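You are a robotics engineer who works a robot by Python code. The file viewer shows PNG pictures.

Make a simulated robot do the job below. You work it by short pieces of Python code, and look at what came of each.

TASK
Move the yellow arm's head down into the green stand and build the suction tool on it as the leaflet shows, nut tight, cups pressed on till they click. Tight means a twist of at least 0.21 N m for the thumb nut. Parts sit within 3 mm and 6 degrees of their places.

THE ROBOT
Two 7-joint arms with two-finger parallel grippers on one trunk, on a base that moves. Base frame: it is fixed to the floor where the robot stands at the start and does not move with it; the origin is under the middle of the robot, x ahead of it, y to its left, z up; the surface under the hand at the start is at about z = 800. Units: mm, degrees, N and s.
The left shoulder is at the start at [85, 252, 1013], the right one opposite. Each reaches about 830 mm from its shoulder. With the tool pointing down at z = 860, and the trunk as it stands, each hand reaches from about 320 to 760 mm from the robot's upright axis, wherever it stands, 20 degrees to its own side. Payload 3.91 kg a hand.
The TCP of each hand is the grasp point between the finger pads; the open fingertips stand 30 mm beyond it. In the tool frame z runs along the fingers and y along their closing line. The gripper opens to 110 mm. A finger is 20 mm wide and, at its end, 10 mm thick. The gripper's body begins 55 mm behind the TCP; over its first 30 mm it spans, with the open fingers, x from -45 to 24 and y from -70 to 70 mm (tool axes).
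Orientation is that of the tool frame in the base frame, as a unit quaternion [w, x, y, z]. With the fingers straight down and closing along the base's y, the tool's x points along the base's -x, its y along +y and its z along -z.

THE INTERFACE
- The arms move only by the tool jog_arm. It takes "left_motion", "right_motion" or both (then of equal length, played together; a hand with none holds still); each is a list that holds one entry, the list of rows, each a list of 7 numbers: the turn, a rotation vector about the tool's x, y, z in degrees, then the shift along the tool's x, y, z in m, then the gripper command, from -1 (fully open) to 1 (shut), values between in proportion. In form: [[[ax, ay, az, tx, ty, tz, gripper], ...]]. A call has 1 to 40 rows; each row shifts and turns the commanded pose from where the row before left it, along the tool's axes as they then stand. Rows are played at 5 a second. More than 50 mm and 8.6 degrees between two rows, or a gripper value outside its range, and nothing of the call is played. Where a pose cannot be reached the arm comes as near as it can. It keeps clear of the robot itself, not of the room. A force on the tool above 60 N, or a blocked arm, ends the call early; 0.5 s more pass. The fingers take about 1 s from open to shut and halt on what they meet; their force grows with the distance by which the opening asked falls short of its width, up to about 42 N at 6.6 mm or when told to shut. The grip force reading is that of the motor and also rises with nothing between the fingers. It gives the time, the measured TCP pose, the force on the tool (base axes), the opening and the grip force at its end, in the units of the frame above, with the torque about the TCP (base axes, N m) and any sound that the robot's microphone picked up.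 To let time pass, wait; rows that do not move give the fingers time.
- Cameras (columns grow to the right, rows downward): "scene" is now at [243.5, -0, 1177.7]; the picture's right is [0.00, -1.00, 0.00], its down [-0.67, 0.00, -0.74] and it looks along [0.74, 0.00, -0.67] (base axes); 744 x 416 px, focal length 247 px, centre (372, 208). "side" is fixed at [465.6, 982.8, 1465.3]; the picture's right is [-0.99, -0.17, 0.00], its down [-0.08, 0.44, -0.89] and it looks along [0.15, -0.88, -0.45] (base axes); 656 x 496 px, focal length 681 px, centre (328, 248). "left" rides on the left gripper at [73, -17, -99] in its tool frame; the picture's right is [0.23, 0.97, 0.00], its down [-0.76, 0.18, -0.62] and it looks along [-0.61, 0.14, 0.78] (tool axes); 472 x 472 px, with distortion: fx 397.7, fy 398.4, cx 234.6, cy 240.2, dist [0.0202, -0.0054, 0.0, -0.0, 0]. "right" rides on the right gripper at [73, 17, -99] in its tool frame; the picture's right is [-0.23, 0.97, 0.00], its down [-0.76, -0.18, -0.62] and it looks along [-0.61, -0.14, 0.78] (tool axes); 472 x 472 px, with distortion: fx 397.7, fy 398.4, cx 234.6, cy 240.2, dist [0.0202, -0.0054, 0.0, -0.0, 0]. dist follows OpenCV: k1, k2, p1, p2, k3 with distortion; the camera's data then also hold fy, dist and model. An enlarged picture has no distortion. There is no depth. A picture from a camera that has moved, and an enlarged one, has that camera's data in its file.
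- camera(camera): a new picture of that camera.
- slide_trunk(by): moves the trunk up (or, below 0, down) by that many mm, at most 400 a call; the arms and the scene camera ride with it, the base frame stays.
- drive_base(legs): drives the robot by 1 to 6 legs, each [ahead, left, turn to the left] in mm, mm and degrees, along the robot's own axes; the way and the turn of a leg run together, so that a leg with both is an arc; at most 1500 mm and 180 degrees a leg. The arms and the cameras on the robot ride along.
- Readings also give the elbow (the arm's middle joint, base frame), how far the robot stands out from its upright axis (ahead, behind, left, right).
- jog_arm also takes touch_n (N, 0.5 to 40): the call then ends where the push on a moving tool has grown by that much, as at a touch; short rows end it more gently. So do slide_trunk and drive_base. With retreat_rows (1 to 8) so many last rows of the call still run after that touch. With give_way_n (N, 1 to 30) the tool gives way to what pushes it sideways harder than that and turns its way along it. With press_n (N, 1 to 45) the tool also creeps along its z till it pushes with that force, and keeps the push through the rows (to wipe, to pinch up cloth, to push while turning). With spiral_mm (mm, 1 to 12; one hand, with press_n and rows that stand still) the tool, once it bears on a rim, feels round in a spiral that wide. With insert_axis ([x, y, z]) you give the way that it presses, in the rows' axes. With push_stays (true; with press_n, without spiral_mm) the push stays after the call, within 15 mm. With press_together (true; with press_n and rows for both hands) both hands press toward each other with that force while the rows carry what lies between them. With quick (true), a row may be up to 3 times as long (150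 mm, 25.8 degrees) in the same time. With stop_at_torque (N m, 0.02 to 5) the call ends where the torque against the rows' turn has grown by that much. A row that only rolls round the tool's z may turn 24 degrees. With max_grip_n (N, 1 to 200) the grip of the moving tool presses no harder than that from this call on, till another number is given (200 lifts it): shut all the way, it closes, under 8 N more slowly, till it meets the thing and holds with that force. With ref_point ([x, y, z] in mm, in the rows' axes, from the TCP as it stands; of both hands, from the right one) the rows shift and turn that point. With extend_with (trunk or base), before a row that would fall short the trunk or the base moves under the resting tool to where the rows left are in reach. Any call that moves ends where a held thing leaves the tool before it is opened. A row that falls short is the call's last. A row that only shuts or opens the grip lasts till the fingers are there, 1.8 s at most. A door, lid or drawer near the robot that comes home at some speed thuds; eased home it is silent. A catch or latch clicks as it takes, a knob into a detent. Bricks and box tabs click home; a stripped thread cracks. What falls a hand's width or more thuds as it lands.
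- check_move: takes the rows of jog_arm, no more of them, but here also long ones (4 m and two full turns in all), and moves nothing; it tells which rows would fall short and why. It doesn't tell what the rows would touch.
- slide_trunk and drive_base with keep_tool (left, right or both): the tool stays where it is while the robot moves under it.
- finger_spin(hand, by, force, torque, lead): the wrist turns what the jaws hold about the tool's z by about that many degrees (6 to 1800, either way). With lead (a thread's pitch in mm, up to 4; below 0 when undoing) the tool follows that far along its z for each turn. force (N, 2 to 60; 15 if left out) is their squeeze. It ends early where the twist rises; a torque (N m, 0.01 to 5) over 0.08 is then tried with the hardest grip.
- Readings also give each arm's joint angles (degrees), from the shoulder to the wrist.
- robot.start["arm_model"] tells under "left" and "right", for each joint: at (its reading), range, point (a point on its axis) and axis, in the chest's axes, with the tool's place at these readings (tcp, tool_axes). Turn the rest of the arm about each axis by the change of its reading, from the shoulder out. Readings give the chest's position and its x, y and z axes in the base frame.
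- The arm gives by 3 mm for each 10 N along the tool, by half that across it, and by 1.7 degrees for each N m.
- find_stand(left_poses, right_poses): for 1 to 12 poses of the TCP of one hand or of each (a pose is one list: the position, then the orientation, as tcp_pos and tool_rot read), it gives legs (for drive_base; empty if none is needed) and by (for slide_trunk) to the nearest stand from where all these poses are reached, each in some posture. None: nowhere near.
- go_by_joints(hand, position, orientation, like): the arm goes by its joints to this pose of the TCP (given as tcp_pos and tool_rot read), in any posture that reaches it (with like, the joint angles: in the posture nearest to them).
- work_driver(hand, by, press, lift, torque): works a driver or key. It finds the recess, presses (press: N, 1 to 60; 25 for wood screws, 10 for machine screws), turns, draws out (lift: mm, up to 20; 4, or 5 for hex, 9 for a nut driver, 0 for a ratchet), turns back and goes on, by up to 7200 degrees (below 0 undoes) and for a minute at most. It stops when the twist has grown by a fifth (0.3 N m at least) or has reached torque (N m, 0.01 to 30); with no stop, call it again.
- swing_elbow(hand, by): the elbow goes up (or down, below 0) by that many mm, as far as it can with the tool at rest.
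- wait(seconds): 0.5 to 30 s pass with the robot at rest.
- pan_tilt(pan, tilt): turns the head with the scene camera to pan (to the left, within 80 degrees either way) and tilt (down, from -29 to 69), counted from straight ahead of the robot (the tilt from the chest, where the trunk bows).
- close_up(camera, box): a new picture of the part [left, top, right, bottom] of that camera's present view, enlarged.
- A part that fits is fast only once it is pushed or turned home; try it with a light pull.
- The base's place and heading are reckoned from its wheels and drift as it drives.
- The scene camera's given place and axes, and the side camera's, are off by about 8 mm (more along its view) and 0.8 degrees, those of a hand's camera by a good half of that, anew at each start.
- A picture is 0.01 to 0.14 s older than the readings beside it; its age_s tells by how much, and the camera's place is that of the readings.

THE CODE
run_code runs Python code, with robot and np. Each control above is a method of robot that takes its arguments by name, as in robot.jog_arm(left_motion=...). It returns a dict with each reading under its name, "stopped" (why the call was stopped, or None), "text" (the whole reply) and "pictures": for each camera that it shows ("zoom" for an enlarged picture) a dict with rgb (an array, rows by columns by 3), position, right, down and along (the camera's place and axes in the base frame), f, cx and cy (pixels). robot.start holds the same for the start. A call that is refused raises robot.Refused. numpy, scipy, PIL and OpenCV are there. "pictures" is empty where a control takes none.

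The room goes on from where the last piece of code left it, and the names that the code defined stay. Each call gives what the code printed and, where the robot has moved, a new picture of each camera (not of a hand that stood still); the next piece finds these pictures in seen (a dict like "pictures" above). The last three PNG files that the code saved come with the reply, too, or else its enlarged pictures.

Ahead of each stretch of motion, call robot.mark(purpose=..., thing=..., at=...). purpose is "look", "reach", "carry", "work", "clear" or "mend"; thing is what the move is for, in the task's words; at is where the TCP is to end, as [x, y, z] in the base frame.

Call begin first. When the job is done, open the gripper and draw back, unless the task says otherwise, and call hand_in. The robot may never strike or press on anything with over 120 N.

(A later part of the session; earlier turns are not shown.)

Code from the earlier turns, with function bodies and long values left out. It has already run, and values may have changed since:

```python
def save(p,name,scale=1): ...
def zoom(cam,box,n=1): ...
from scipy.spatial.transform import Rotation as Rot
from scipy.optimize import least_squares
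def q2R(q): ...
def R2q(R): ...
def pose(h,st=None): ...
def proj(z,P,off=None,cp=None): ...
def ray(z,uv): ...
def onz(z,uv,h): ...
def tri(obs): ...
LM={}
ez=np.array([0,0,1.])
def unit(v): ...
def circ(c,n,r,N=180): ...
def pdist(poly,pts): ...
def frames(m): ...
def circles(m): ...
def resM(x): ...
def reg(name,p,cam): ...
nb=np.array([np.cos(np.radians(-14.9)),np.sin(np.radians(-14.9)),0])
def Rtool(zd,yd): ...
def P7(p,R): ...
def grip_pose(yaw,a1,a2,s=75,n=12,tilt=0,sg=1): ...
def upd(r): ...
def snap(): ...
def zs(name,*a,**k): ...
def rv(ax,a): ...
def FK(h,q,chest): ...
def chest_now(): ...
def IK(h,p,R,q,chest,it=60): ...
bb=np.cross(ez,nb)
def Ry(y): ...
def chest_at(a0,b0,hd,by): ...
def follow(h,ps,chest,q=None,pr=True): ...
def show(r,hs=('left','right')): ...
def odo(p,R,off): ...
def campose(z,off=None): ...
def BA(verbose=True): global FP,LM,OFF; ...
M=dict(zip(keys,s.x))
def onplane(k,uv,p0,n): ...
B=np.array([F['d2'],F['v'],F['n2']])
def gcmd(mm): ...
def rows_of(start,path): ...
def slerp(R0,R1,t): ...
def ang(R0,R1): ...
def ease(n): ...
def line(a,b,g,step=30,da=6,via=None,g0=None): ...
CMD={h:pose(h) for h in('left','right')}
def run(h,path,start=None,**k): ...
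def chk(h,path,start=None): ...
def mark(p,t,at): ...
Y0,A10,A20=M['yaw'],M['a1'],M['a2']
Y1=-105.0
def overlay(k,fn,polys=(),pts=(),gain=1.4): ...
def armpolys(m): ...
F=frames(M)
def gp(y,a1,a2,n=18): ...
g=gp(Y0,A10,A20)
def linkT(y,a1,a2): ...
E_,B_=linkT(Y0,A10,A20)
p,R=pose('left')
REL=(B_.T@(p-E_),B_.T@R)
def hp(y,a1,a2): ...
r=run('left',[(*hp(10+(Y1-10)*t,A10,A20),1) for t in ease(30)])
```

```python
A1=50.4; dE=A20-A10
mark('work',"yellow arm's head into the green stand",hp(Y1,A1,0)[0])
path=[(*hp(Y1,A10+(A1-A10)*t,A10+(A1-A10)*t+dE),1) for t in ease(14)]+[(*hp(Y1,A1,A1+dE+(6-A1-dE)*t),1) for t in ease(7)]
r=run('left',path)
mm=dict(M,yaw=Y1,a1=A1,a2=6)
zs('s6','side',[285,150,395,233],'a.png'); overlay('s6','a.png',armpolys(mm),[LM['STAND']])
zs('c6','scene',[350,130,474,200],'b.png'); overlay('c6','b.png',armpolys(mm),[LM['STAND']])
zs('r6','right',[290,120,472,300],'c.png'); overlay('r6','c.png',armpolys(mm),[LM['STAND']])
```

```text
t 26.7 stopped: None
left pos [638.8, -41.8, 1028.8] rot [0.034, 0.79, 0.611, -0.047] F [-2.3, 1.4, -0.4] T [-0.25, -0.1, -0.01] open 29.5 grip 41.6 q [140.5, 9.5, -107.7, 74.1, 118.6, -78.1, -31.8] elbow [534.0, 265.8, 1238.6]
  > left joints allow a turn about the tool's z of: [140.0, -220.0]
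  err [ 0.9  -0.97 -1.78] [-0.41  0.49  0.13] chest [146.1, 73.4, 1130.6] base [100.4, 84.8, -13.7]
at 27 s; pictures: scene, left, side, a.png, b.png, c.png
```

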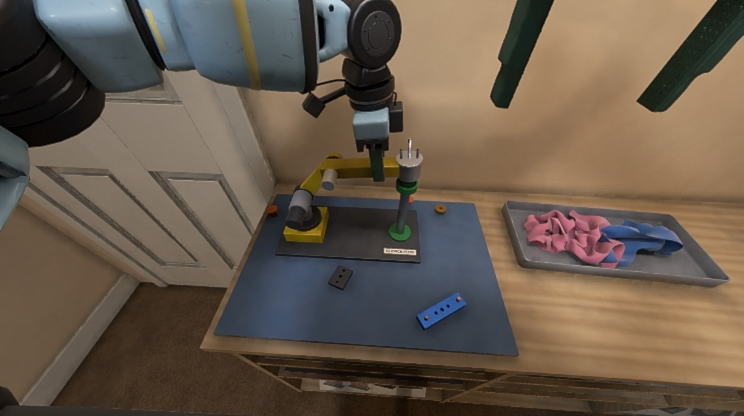

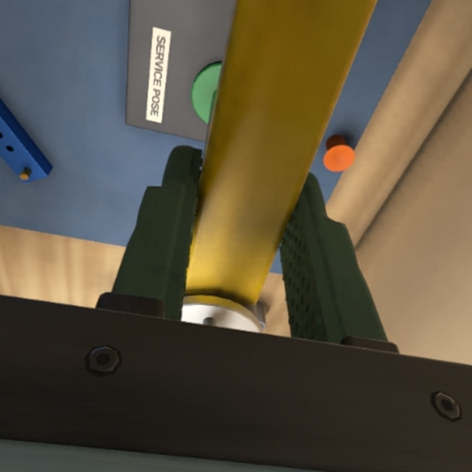

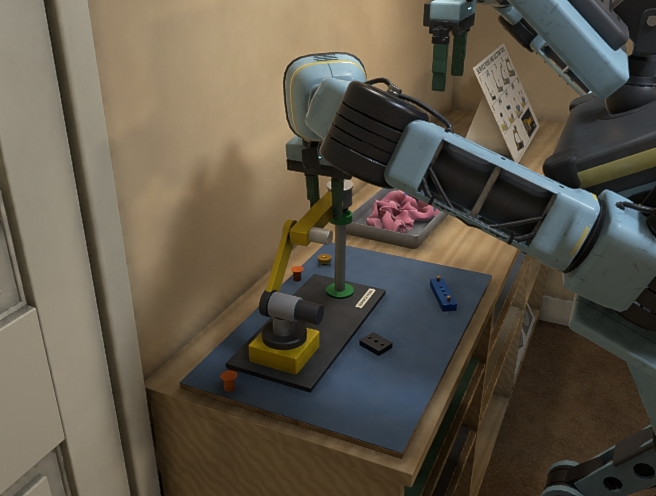

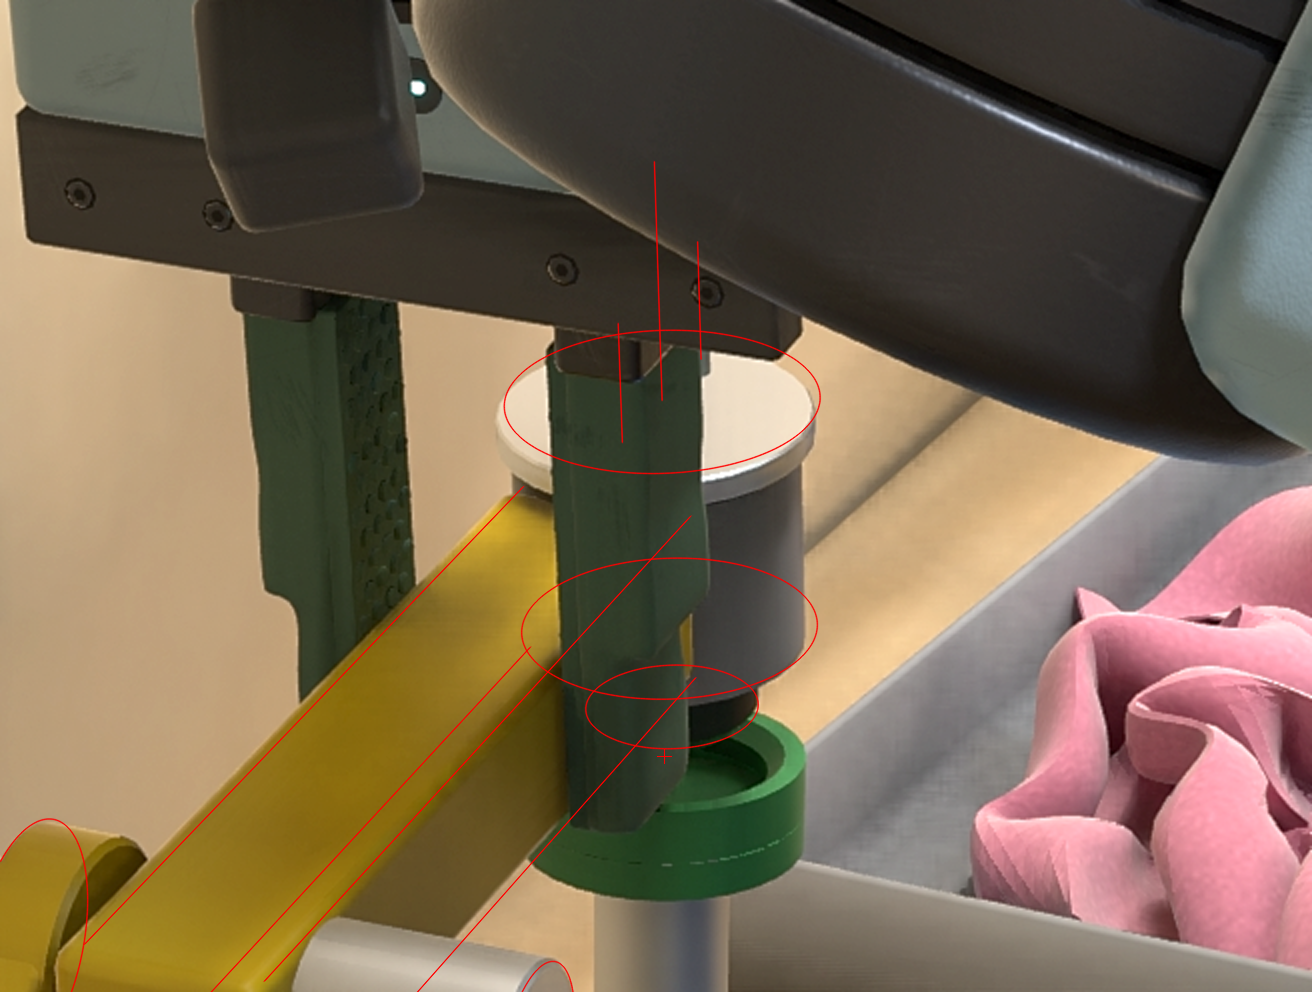

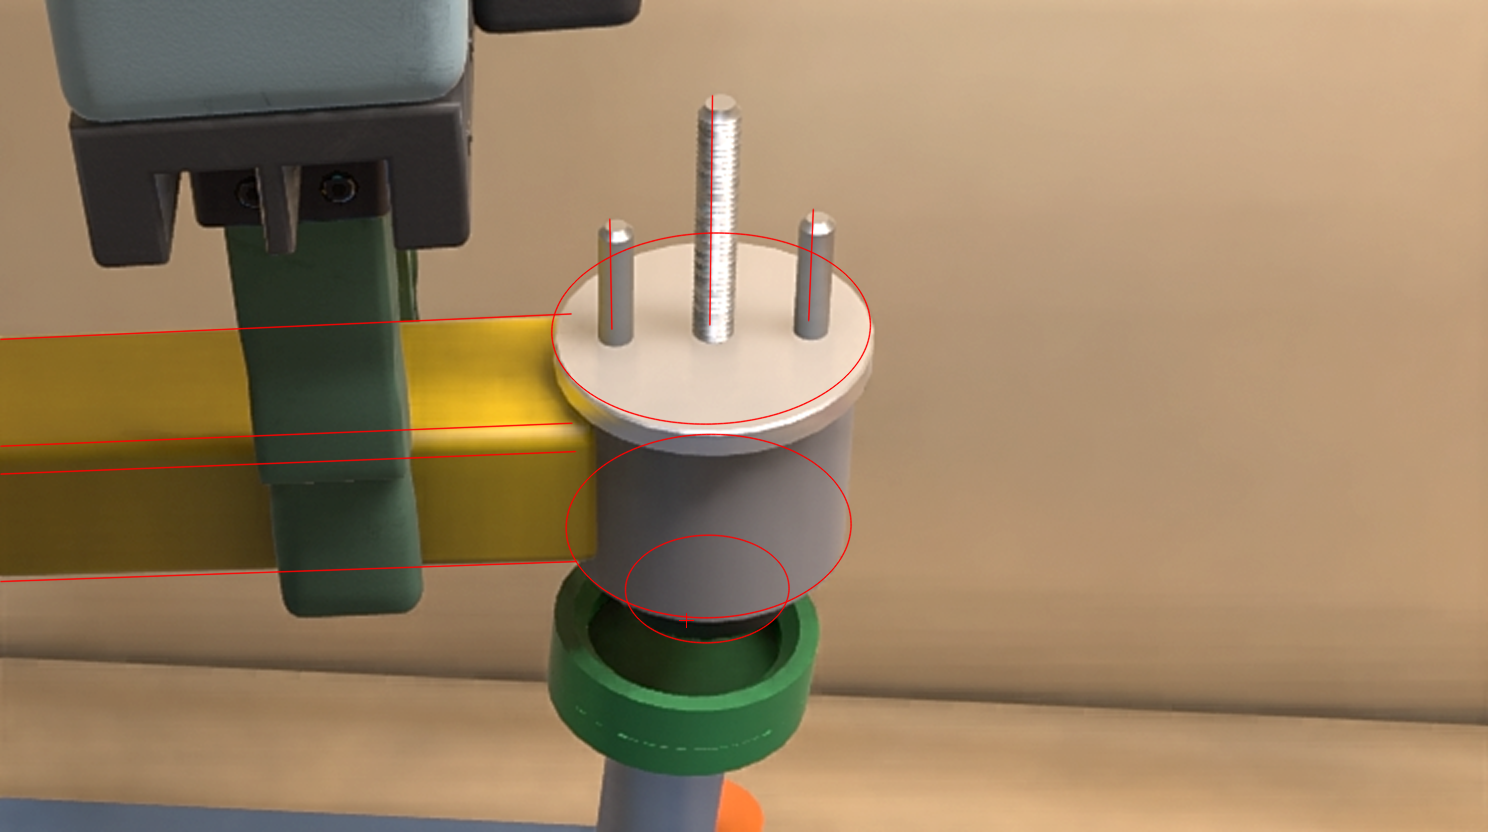

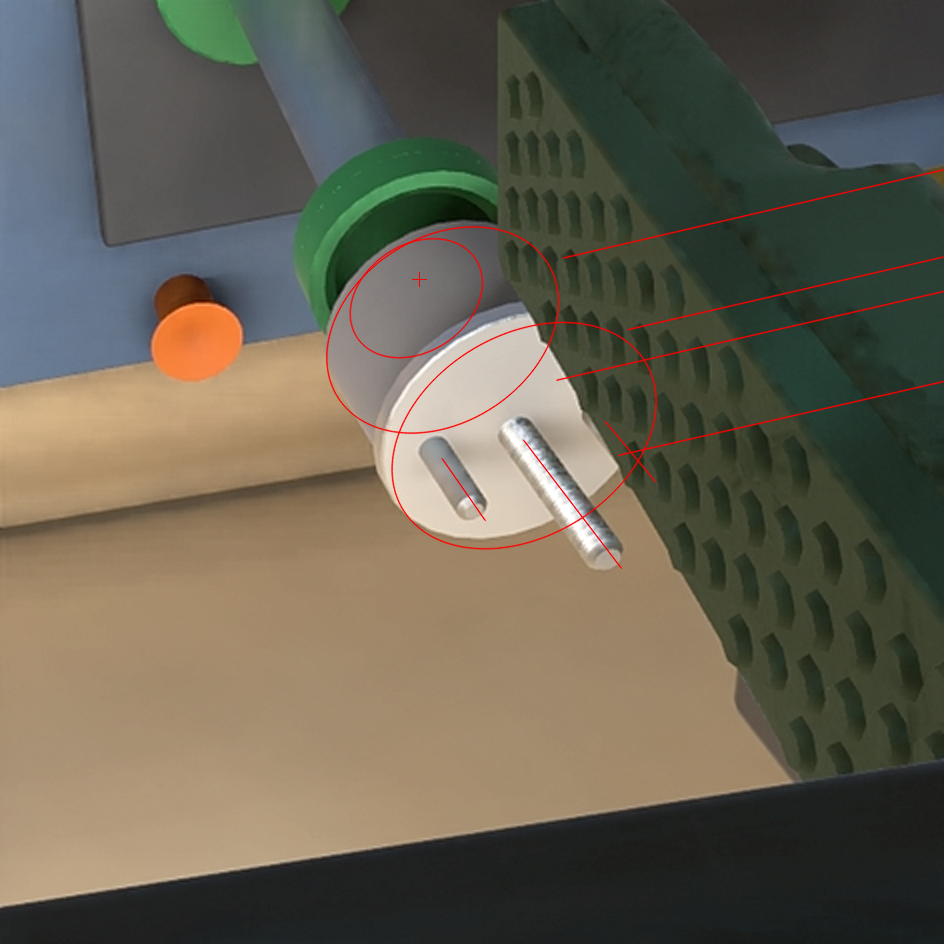

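```python
def fitq(pts,circs,q0):
    def res(q):
        m=dict(M,yaw=q[0],a1=q[1],a2=q[2]); F=frames(m); C=circles(m); r=[]
        P=dict(stud=F['H']+F['n2']*m['hs'],pa=F['H']+F['n2']*m['hp']+14*F['d2'],pb=F['H']+F['n2']*m['hp']-14*F['d2'])
        for n,k,uv in pts: r+=list(proj(k,P[n])-uv)
        for n,k,uvs in circs: r+=list(pdist(proj(k,circ(*C[n])),uvs))
        return np.array(r)
    s=least_squares(res,q0); print(s.x,s.fun); return s.x
q=fitq([('stud','c6',(720,102)),('pa','c6',(817,218)),('pb','c6',(616,226)),('stud','r6',(605,558)),('pa','r6',(472,509))],[('fl','s6',[(496,425),(815,418),(760,468)]),('fl','c6',[(553,340),(874,335),(710,433),(760,245)])],[Y1,A1,5])
for a2 in(q[2],2,0):
    F=frames(dict(M,yaw=q[0],a1=q[1],a2=a2)); d=F['H']+F['n2']*M['hplug']-LM['STAND']; print(a2,d@F['u'],d@F['v'],d[2])
```

```text
[-104.74   50.35    5.01] [-0.18  5.28  0.37  3.34 -0.85  2.64  2.46  7.32  2.44  8.23  4.58  0.25  2.02  1.99  2.36 -0.85  2.16]
5.01384774304945 2.269158163231938 0.9182798281873757 4.463841990475089
2 1.114287577695341 0.9182798281875254 -2.9793156864911907
0 0.13253569838479412 0.9182798281874386 -7.880689043707207
at 27 s; pictures: none, as the robot has not moved
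```

```python
path=[(*hp(Y1-0.15*min(1,2*t),A1,6-6.5*t),1) for t in np.linspace(0,1,7)[1:]]
r=run('left',path,touch_n=12)
mm=dict(M,yaw=Y1,a1=A1,a2=0)
zs('s7','side',[285,160,395,243],'a.png'); overlay('s7','a.png',armpolys(mm),[LM['STAND']])
zs('c7','scene',[350,135,474,205],'b.png'); overlay('c7','b.png',armpolys(mm),[LM['STAND']])
zs('r7','right',[290,120,472,300],'c.png'); overlay('r7','c.png',armpolys(mm),[LM['STAND']])
```

```text
t 28.2 stopped: None
left pos [637.1, -43.9, 1020.2] rot [0.004, 0.792, 0.61, -0.007] F [0.3, 2.8, 3.2] T [-0.48, 0.14, 0.03] open 29.7 grip 41.4 q [140.5, 5.8, -109.3, 71.6, 117.2, -81.5, -31.2] elbow [526.6, 247.3, 1239.7]
  > left joints allow a turn about the tool's z of: [140.0, -220.0]
  err [ 0.27 -0.73 -0.68] [-1.17  0.63  0.08] chest [145.7, 73.8, 1130.7] base [100.4, 84.8, -13.7]
at 28 s; pictures: scene, left, side, a.png, b.png, c.png
```

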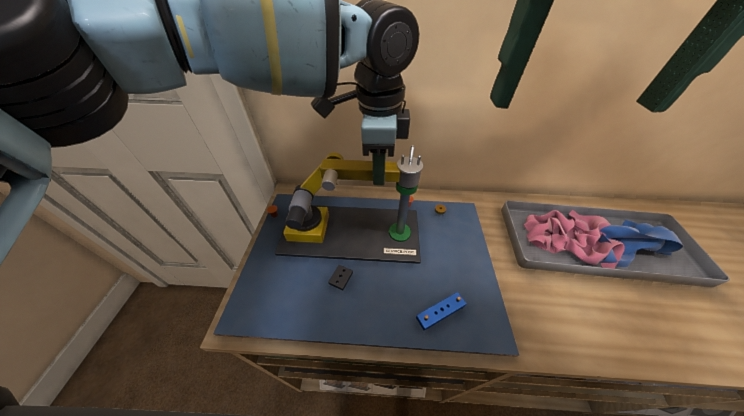

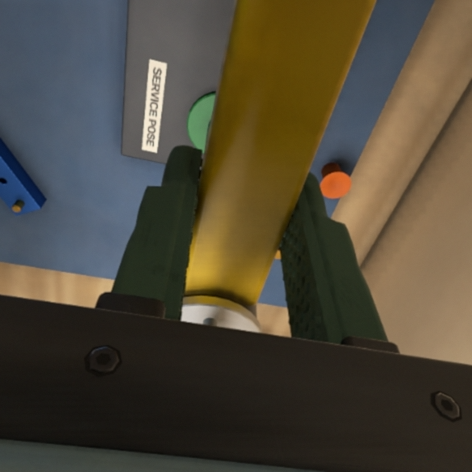

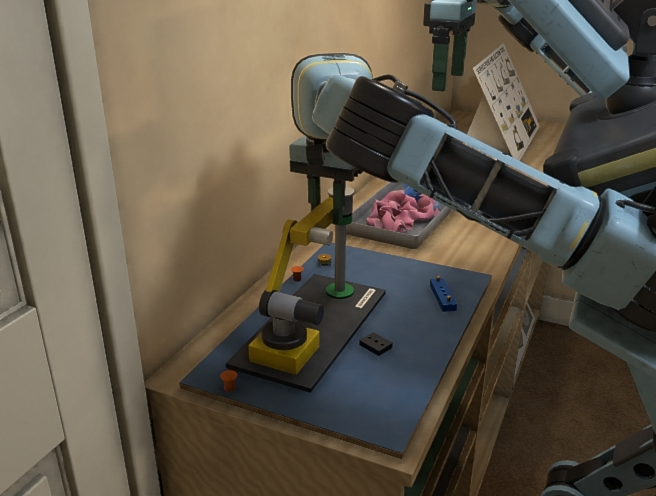

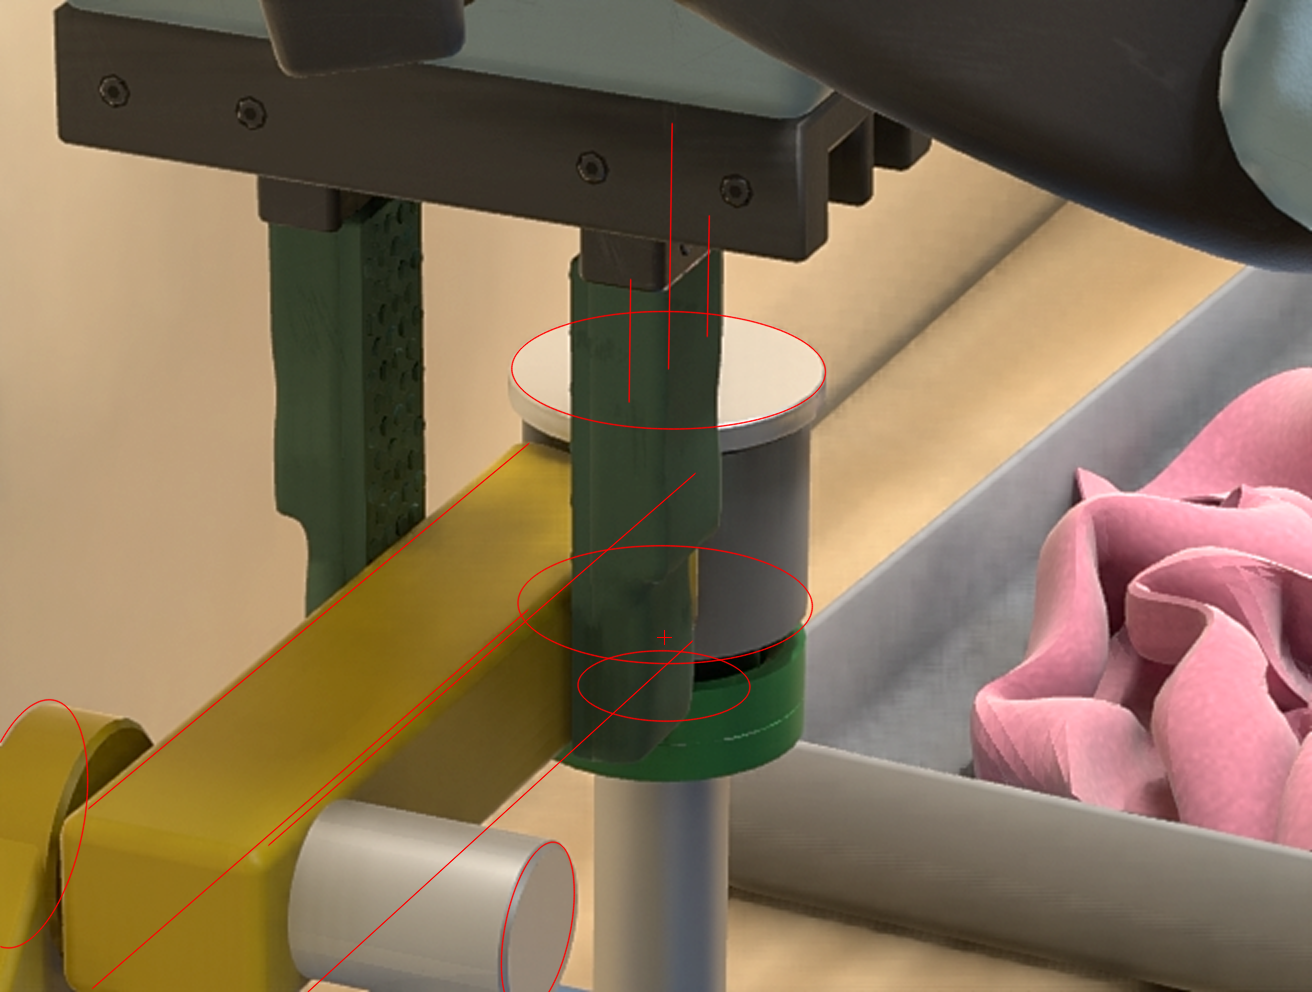

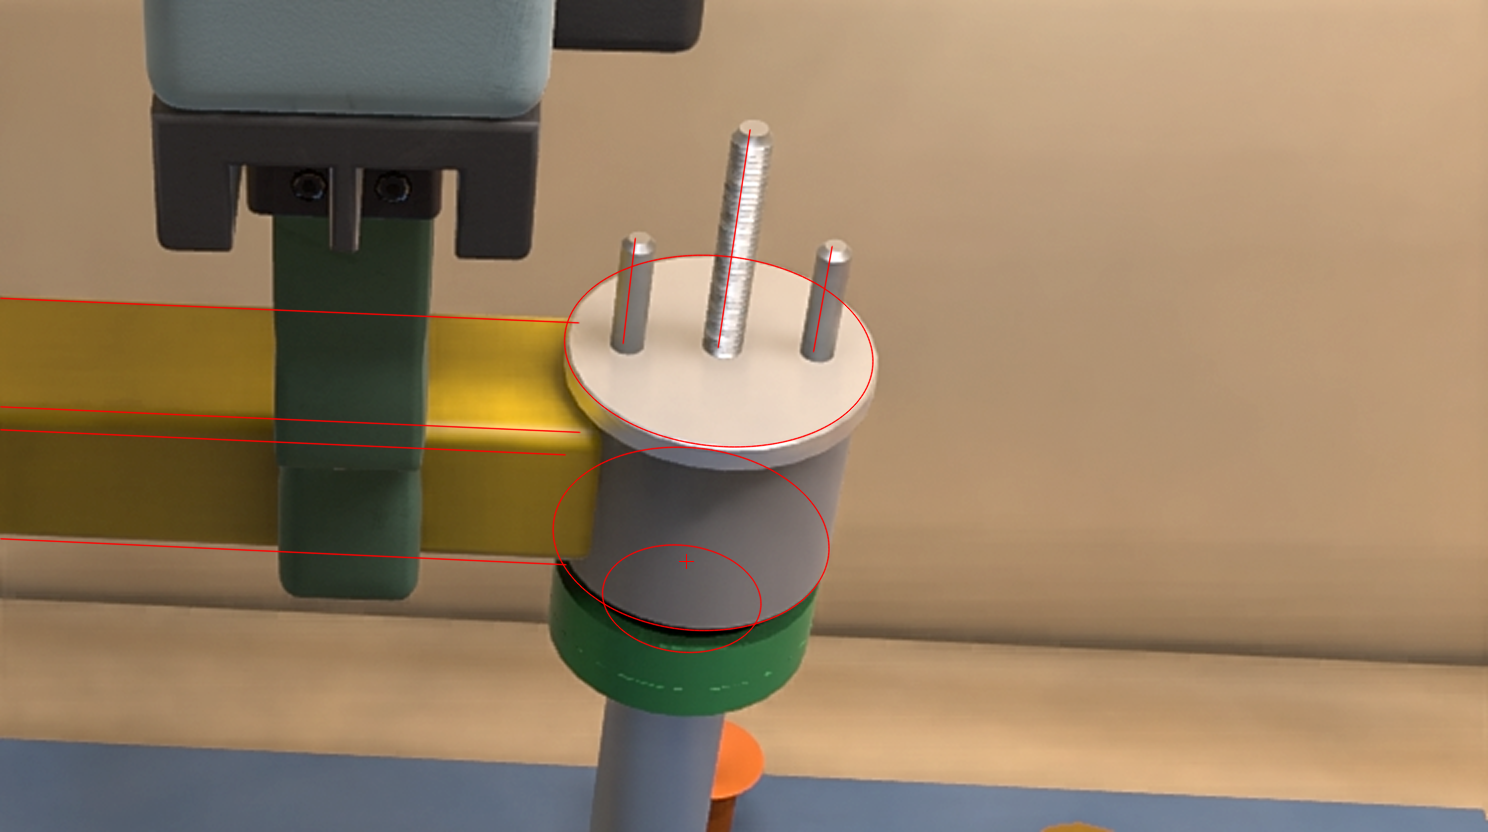

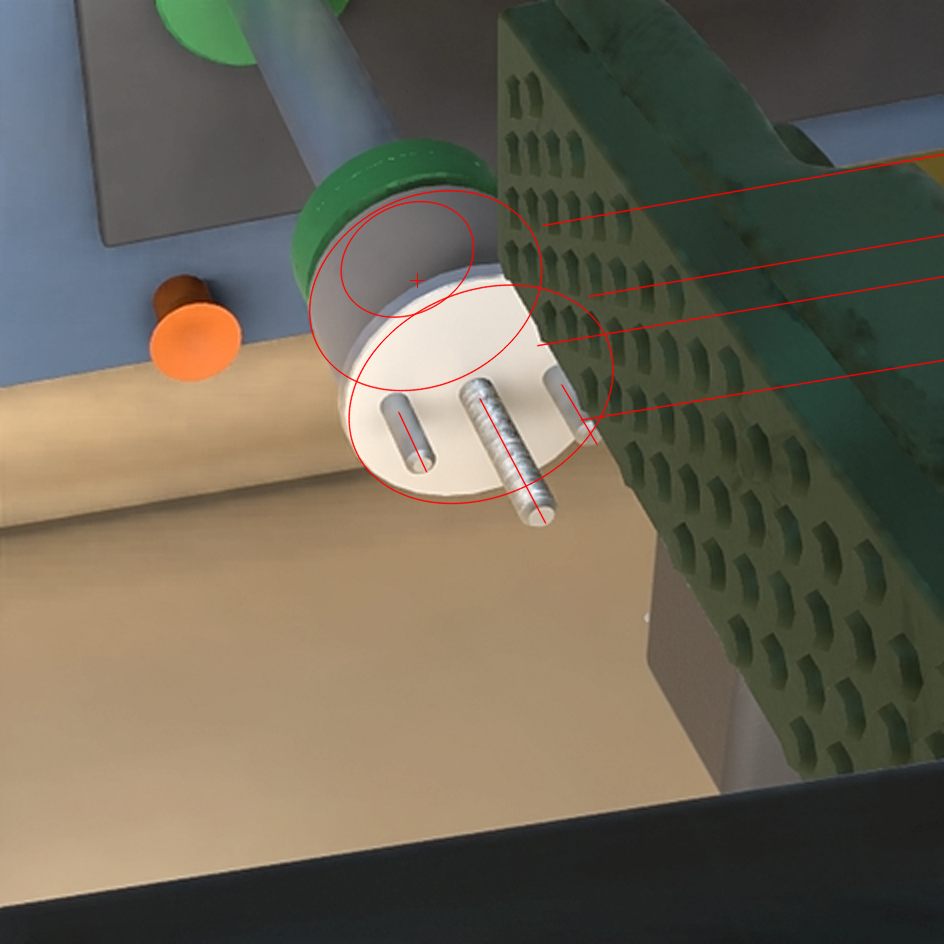

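```python
from scipy.ndimage import gaussian_filter1d
def spline(W,step=28,da=5.5,smooth=0.5):
    # W: list of (p,R,g); rounded corners
    L=[0]
    for a,b in zip(W,W[1:]): L.append(L[-1]+max(np.linalg.norm(np.subtract(b[0],a[0]))/step,ang(a[1],b[1])/da,1e-3))
    L=np.array(L); N=600; s=np.linspace(0,L[-1],N)
    qs=[Rot.from_matrix(w[1]).as_quat() for w in W]
    for i in range(1,len(qs)):
        if qs[i]@qs[i-1]<0: qs[i]=-qs[i]
    D=np.array([np.r_[w[0],q] for w,q in zip(W,qs)]); X=np.array([np.interp(s,L,D[:,j]) for j in range(7)]).T
    Xp=np.r_[2*X[0]-X[:0:-1],X,2*X[-1]-X[-2::-1]]; X=gaussian_filter1d(Xp,smooth/L[-1]*N,axis=0)[N-1:2*N-1]
    n=int(np.ceil(L[-1])); out=[]
    for t in ease(n):
        x=np.array([np.interp(t*L[-1],s,X[:,j]) for j in range(7)]); i=min(np.searchsorted(L,t*L[-1]-1e-9),len(W)-1)
        out.append((x[:3],Rot.from_quat(x[3:]).as_matrix(),W[i][2]))
    out[-1]=(np.asarray(W[-1][0],float),W[-1][1],W[-1][2]); return out
def ab(a,b,z): return a*nb+b*bb+z*ez
def toab(p): return np.array([p@nb,p@bb,p[2]])
d=LM['SA']-LM['SB']; d2=LM['SC1']-LM['SC4']+LM['SC2']-LM['SC3']; ysp=np.degrees(np.arctan2(d2[1],d2[0])); print(ysp,np.degrees(np.arctan2(d[1],d[0])))
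p,R=pose('left'); go=gcmd(58)
tgt=np.r_[LM['SM'][:2],905]
pathL=spline([(p,R,go),(p+[0,0,52],Ry(-103),go),(ab(560,135,1075),Ry(-80),go),(ab(500,175,1020),Ry(-50),go),(tgt+[0,0,40],Ry(ysp),go),(tgt,Ry(ysp),go)])
print(len(pathL)); print(np.array([toab(x[0]) for x in pathL]))
chk('left',pathL+[(tgt-[0,0,62],Ry(ysp),1),(ab(505,180,1050),Ry(-60),1),(ab(560,100,1105),Ry(-90),1),(np.r_[LM['STAND'][:2],1105],Ry(-105),1),(np.r_[LM['STAND'][:2],1053],Ry(-105),1)],start=(p,R))
```

```text
-36.022665611802594 -36.010230614615566
16
[[ 626.96  121.4  1034.11]
 [ 626.63  121.46 1052.87]
 [ 622.06  122.39 1069.03]
 [ 608.07  125.24 1072.95]
 [ 590.42  128.82 1073.73]
 [ 571.52  132.75 1074.34]
 [ 554.39  139.02 1069.28]
 [ 540.25  148.17 1056.89]
 [ 526.3   157.47 1044.1 ]
 [ 512.67  166.57 1031.56]
 [ 502.38  174.97 1015.87]
 [ 501.99  181.79  988.85]
 [ 503.64  187.56  961.75]
 [ 504.57  190.77  938.18]
 [ 504.74  191.35  918.92]
 [ 504.75  191.38  905.  ]]
every row is in reach
at 28 s; pictures: scene, side
```

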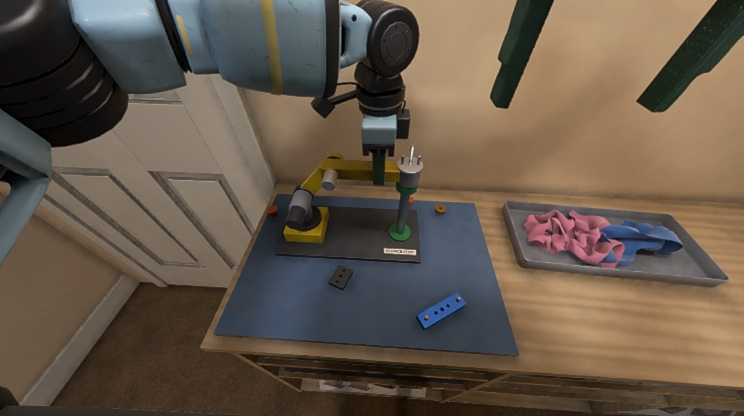

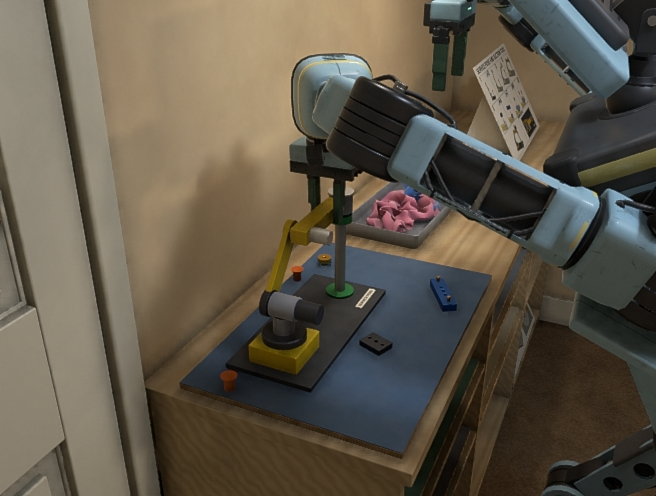

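```python
mark('clear',"yellow arm's forearm",p+[0,0,52])
r=run('left',[(*CMD['left'],go)])
mark('reach','black spacer',np.r_[LM['SM'][:2],844])
r=run('left',pathL)
zs('l8','left',[110,40,370,300],'a.png'); overlay('l8','a.png',[],[LM[k] for k in('SA','SM','SB','SC1','SC2','SC3','SC4')],gain=1.8)
zs('s8','side',[240,130,470,380],'b.png'); overlay('s8','b.png',armpolys(mm))
zs('r8','right',[290,120,472,300],'c.png'); overlay('r8','c.png',armpolys(mm),[LM['STAND']])
```

```text
t 29.4 stopped: None
left pos [636.0, -43.8, 1020.0] rot [0.003, 0.792, 0.61, -0.006] F [0.4, 0.5, 1.4] T [0.02, 0.01, -0.03] open 57.8 grip 0.0 q [140.6, 5.8, -109.2, 71.6, 117.1, -81.6, -31.1] elbow [526.6, 247.3, 1239.7]
  > left_mean force: [0.02, 0.43, -0.08]
  > right_mean force: [-0.2, -0.07, 0.19]
  > left joints allow a turn about the tool's z of: [140.0, -220.0]
  err [-0.83 -0.63 -0.88] [-1.01  0.61  0.08] chest [146.0, 73.4, 1130.6] base [100.4, 84.7, -13.7]
t 33.0 stopped: None
left pos [538.0, 55.0, 903.3] rot [-0.003, 0.311, 0.951, 0.0] F [-0.3, 1.0, -0.6] T [0.01, 0.03, -0.01] open 57.8 grip 0.1 q [142.0, 19.7, -122.3, 111.4, 104.9, -60.9, 58.7] elbow [533.9, 329.4, 1234.6]
  > left joints allow a turn about the tool's z of: [230.0, -130.0]
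  err [ 1.01 -0.16 -1.7 ] [ 0.11  0.33 -0.2 ] chest [146.1, 73.3, 1130.6] base [100.5, 84.7, -13.7]
at 33 s; pictures: scene, left, side, a.png, b.png, c.png
```

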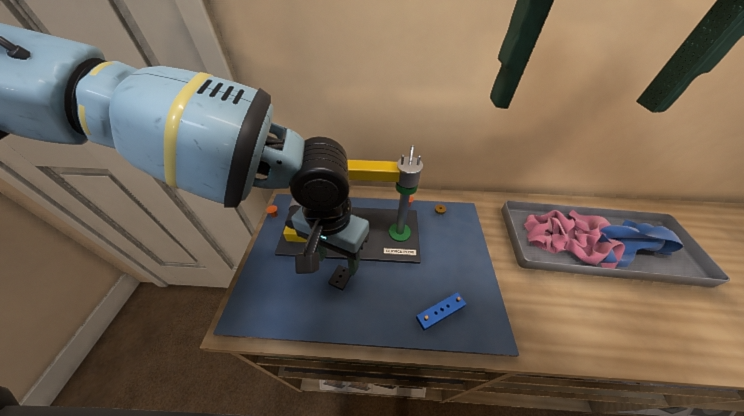

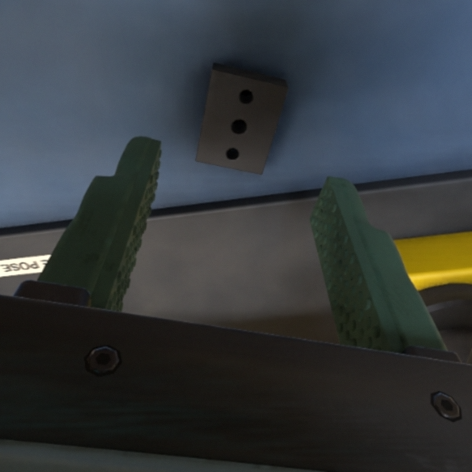

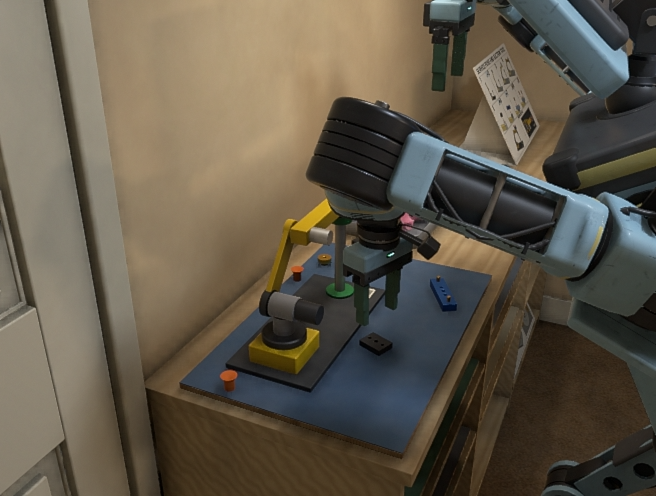

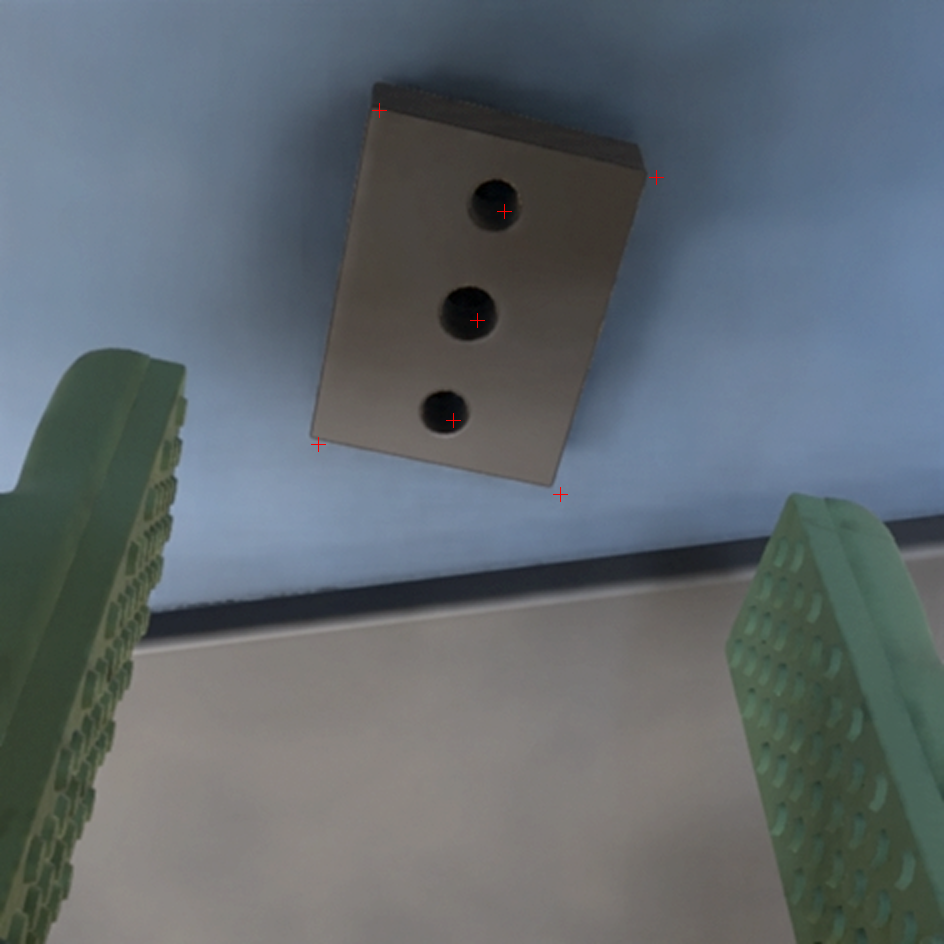

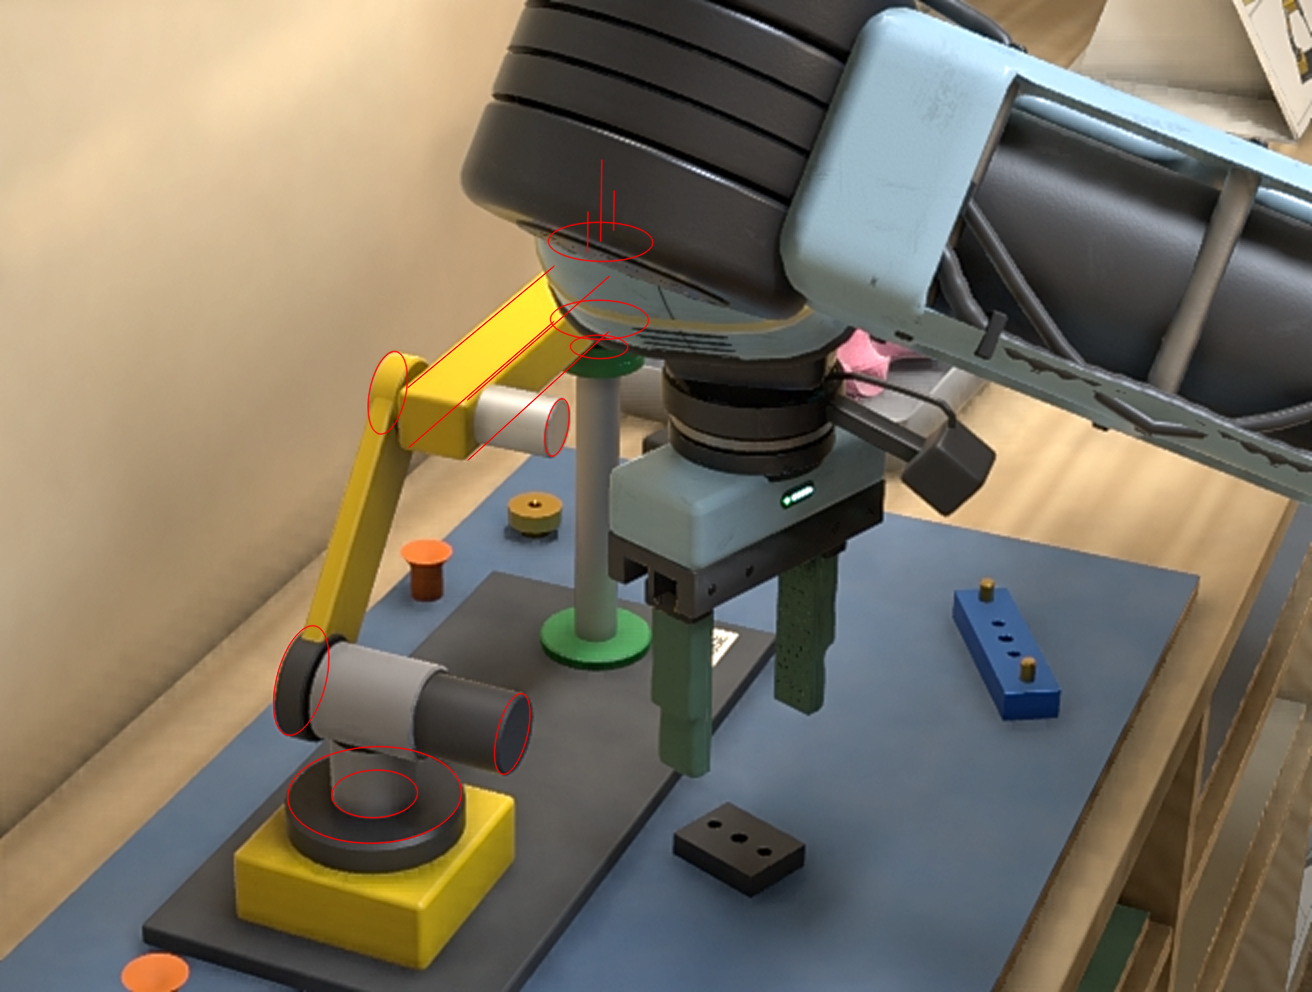

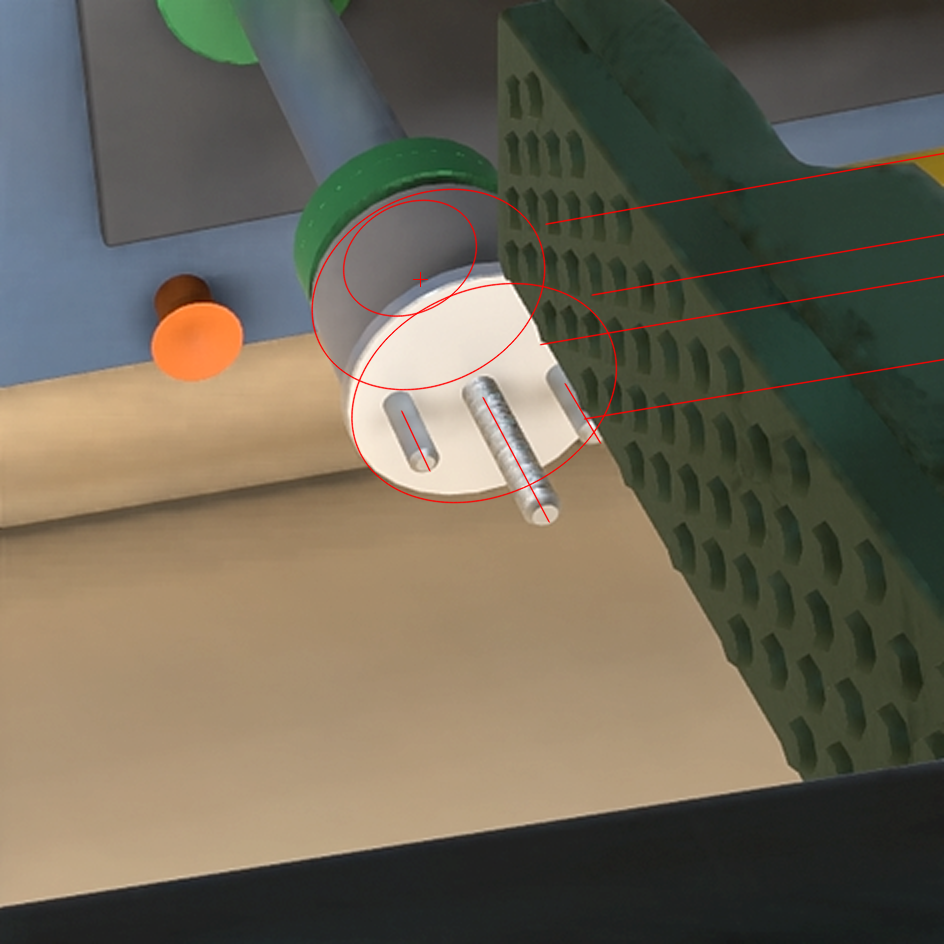

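```python
for h in(821,822.6):
    PP=[onz('l8',uv,h) for uv in[(444,413),(468.5,313.5),(494.5,205.5)]]; d=PP[0]-PP[2]; print(PP[1],np.linalg.norm(d),np.degrees(np.arctan2(d[1],d[0])))
print(tri([('l8',(468.5,313.5)),('s8',(739,838))]))
c=onz('l8',(468.5,313.5),822)
e=pose('left')[0]-CMD['left'][0]
t=np.r_[c[:2],844.5]-0.7*e
r=run('left',line(CMD['left'],(t,Ry(ysp+0.1)),gcmd(48),step=10))
zs('s9','side',[330,290,440,373],'b.png',gain=1.6)
zs('l9','left',[110,90,370,350],'a.png',gain=2)
```

```text
[536.31  54.25 821.  ] 27.87131235546459 -36.26319172372208
[535.71  54.5  822.6 ] 27.61813189291251 -36.26319172372206
[536.61  54.23 821.75]
t 34.6 stopped: None
left pos [536.3, 54.9, 843.1] rot [-0.003, 0.311, 0.951, 0.0] F [-0.2, 0.1, -0.5] T [0.0, 0.0, 0.01] open 47.7 grip 0.0 q [135.9, 17.1, -126.5, 109.7, 98.0, -55.7, 61.8] elbow [545.1, 312.4, 1202.1]
  > left joints allow a turn about the tool's z of: [230.0, -120.0]
  err [ 1.08  0.38 -2.59] [ 0.11  0.33 -0.3 ] chest [144.6, 72.8, 1130.7] base [100.5, 84.7, -13.7]
at 35 s; pictures: scene, left, side, b.png, a.png
```

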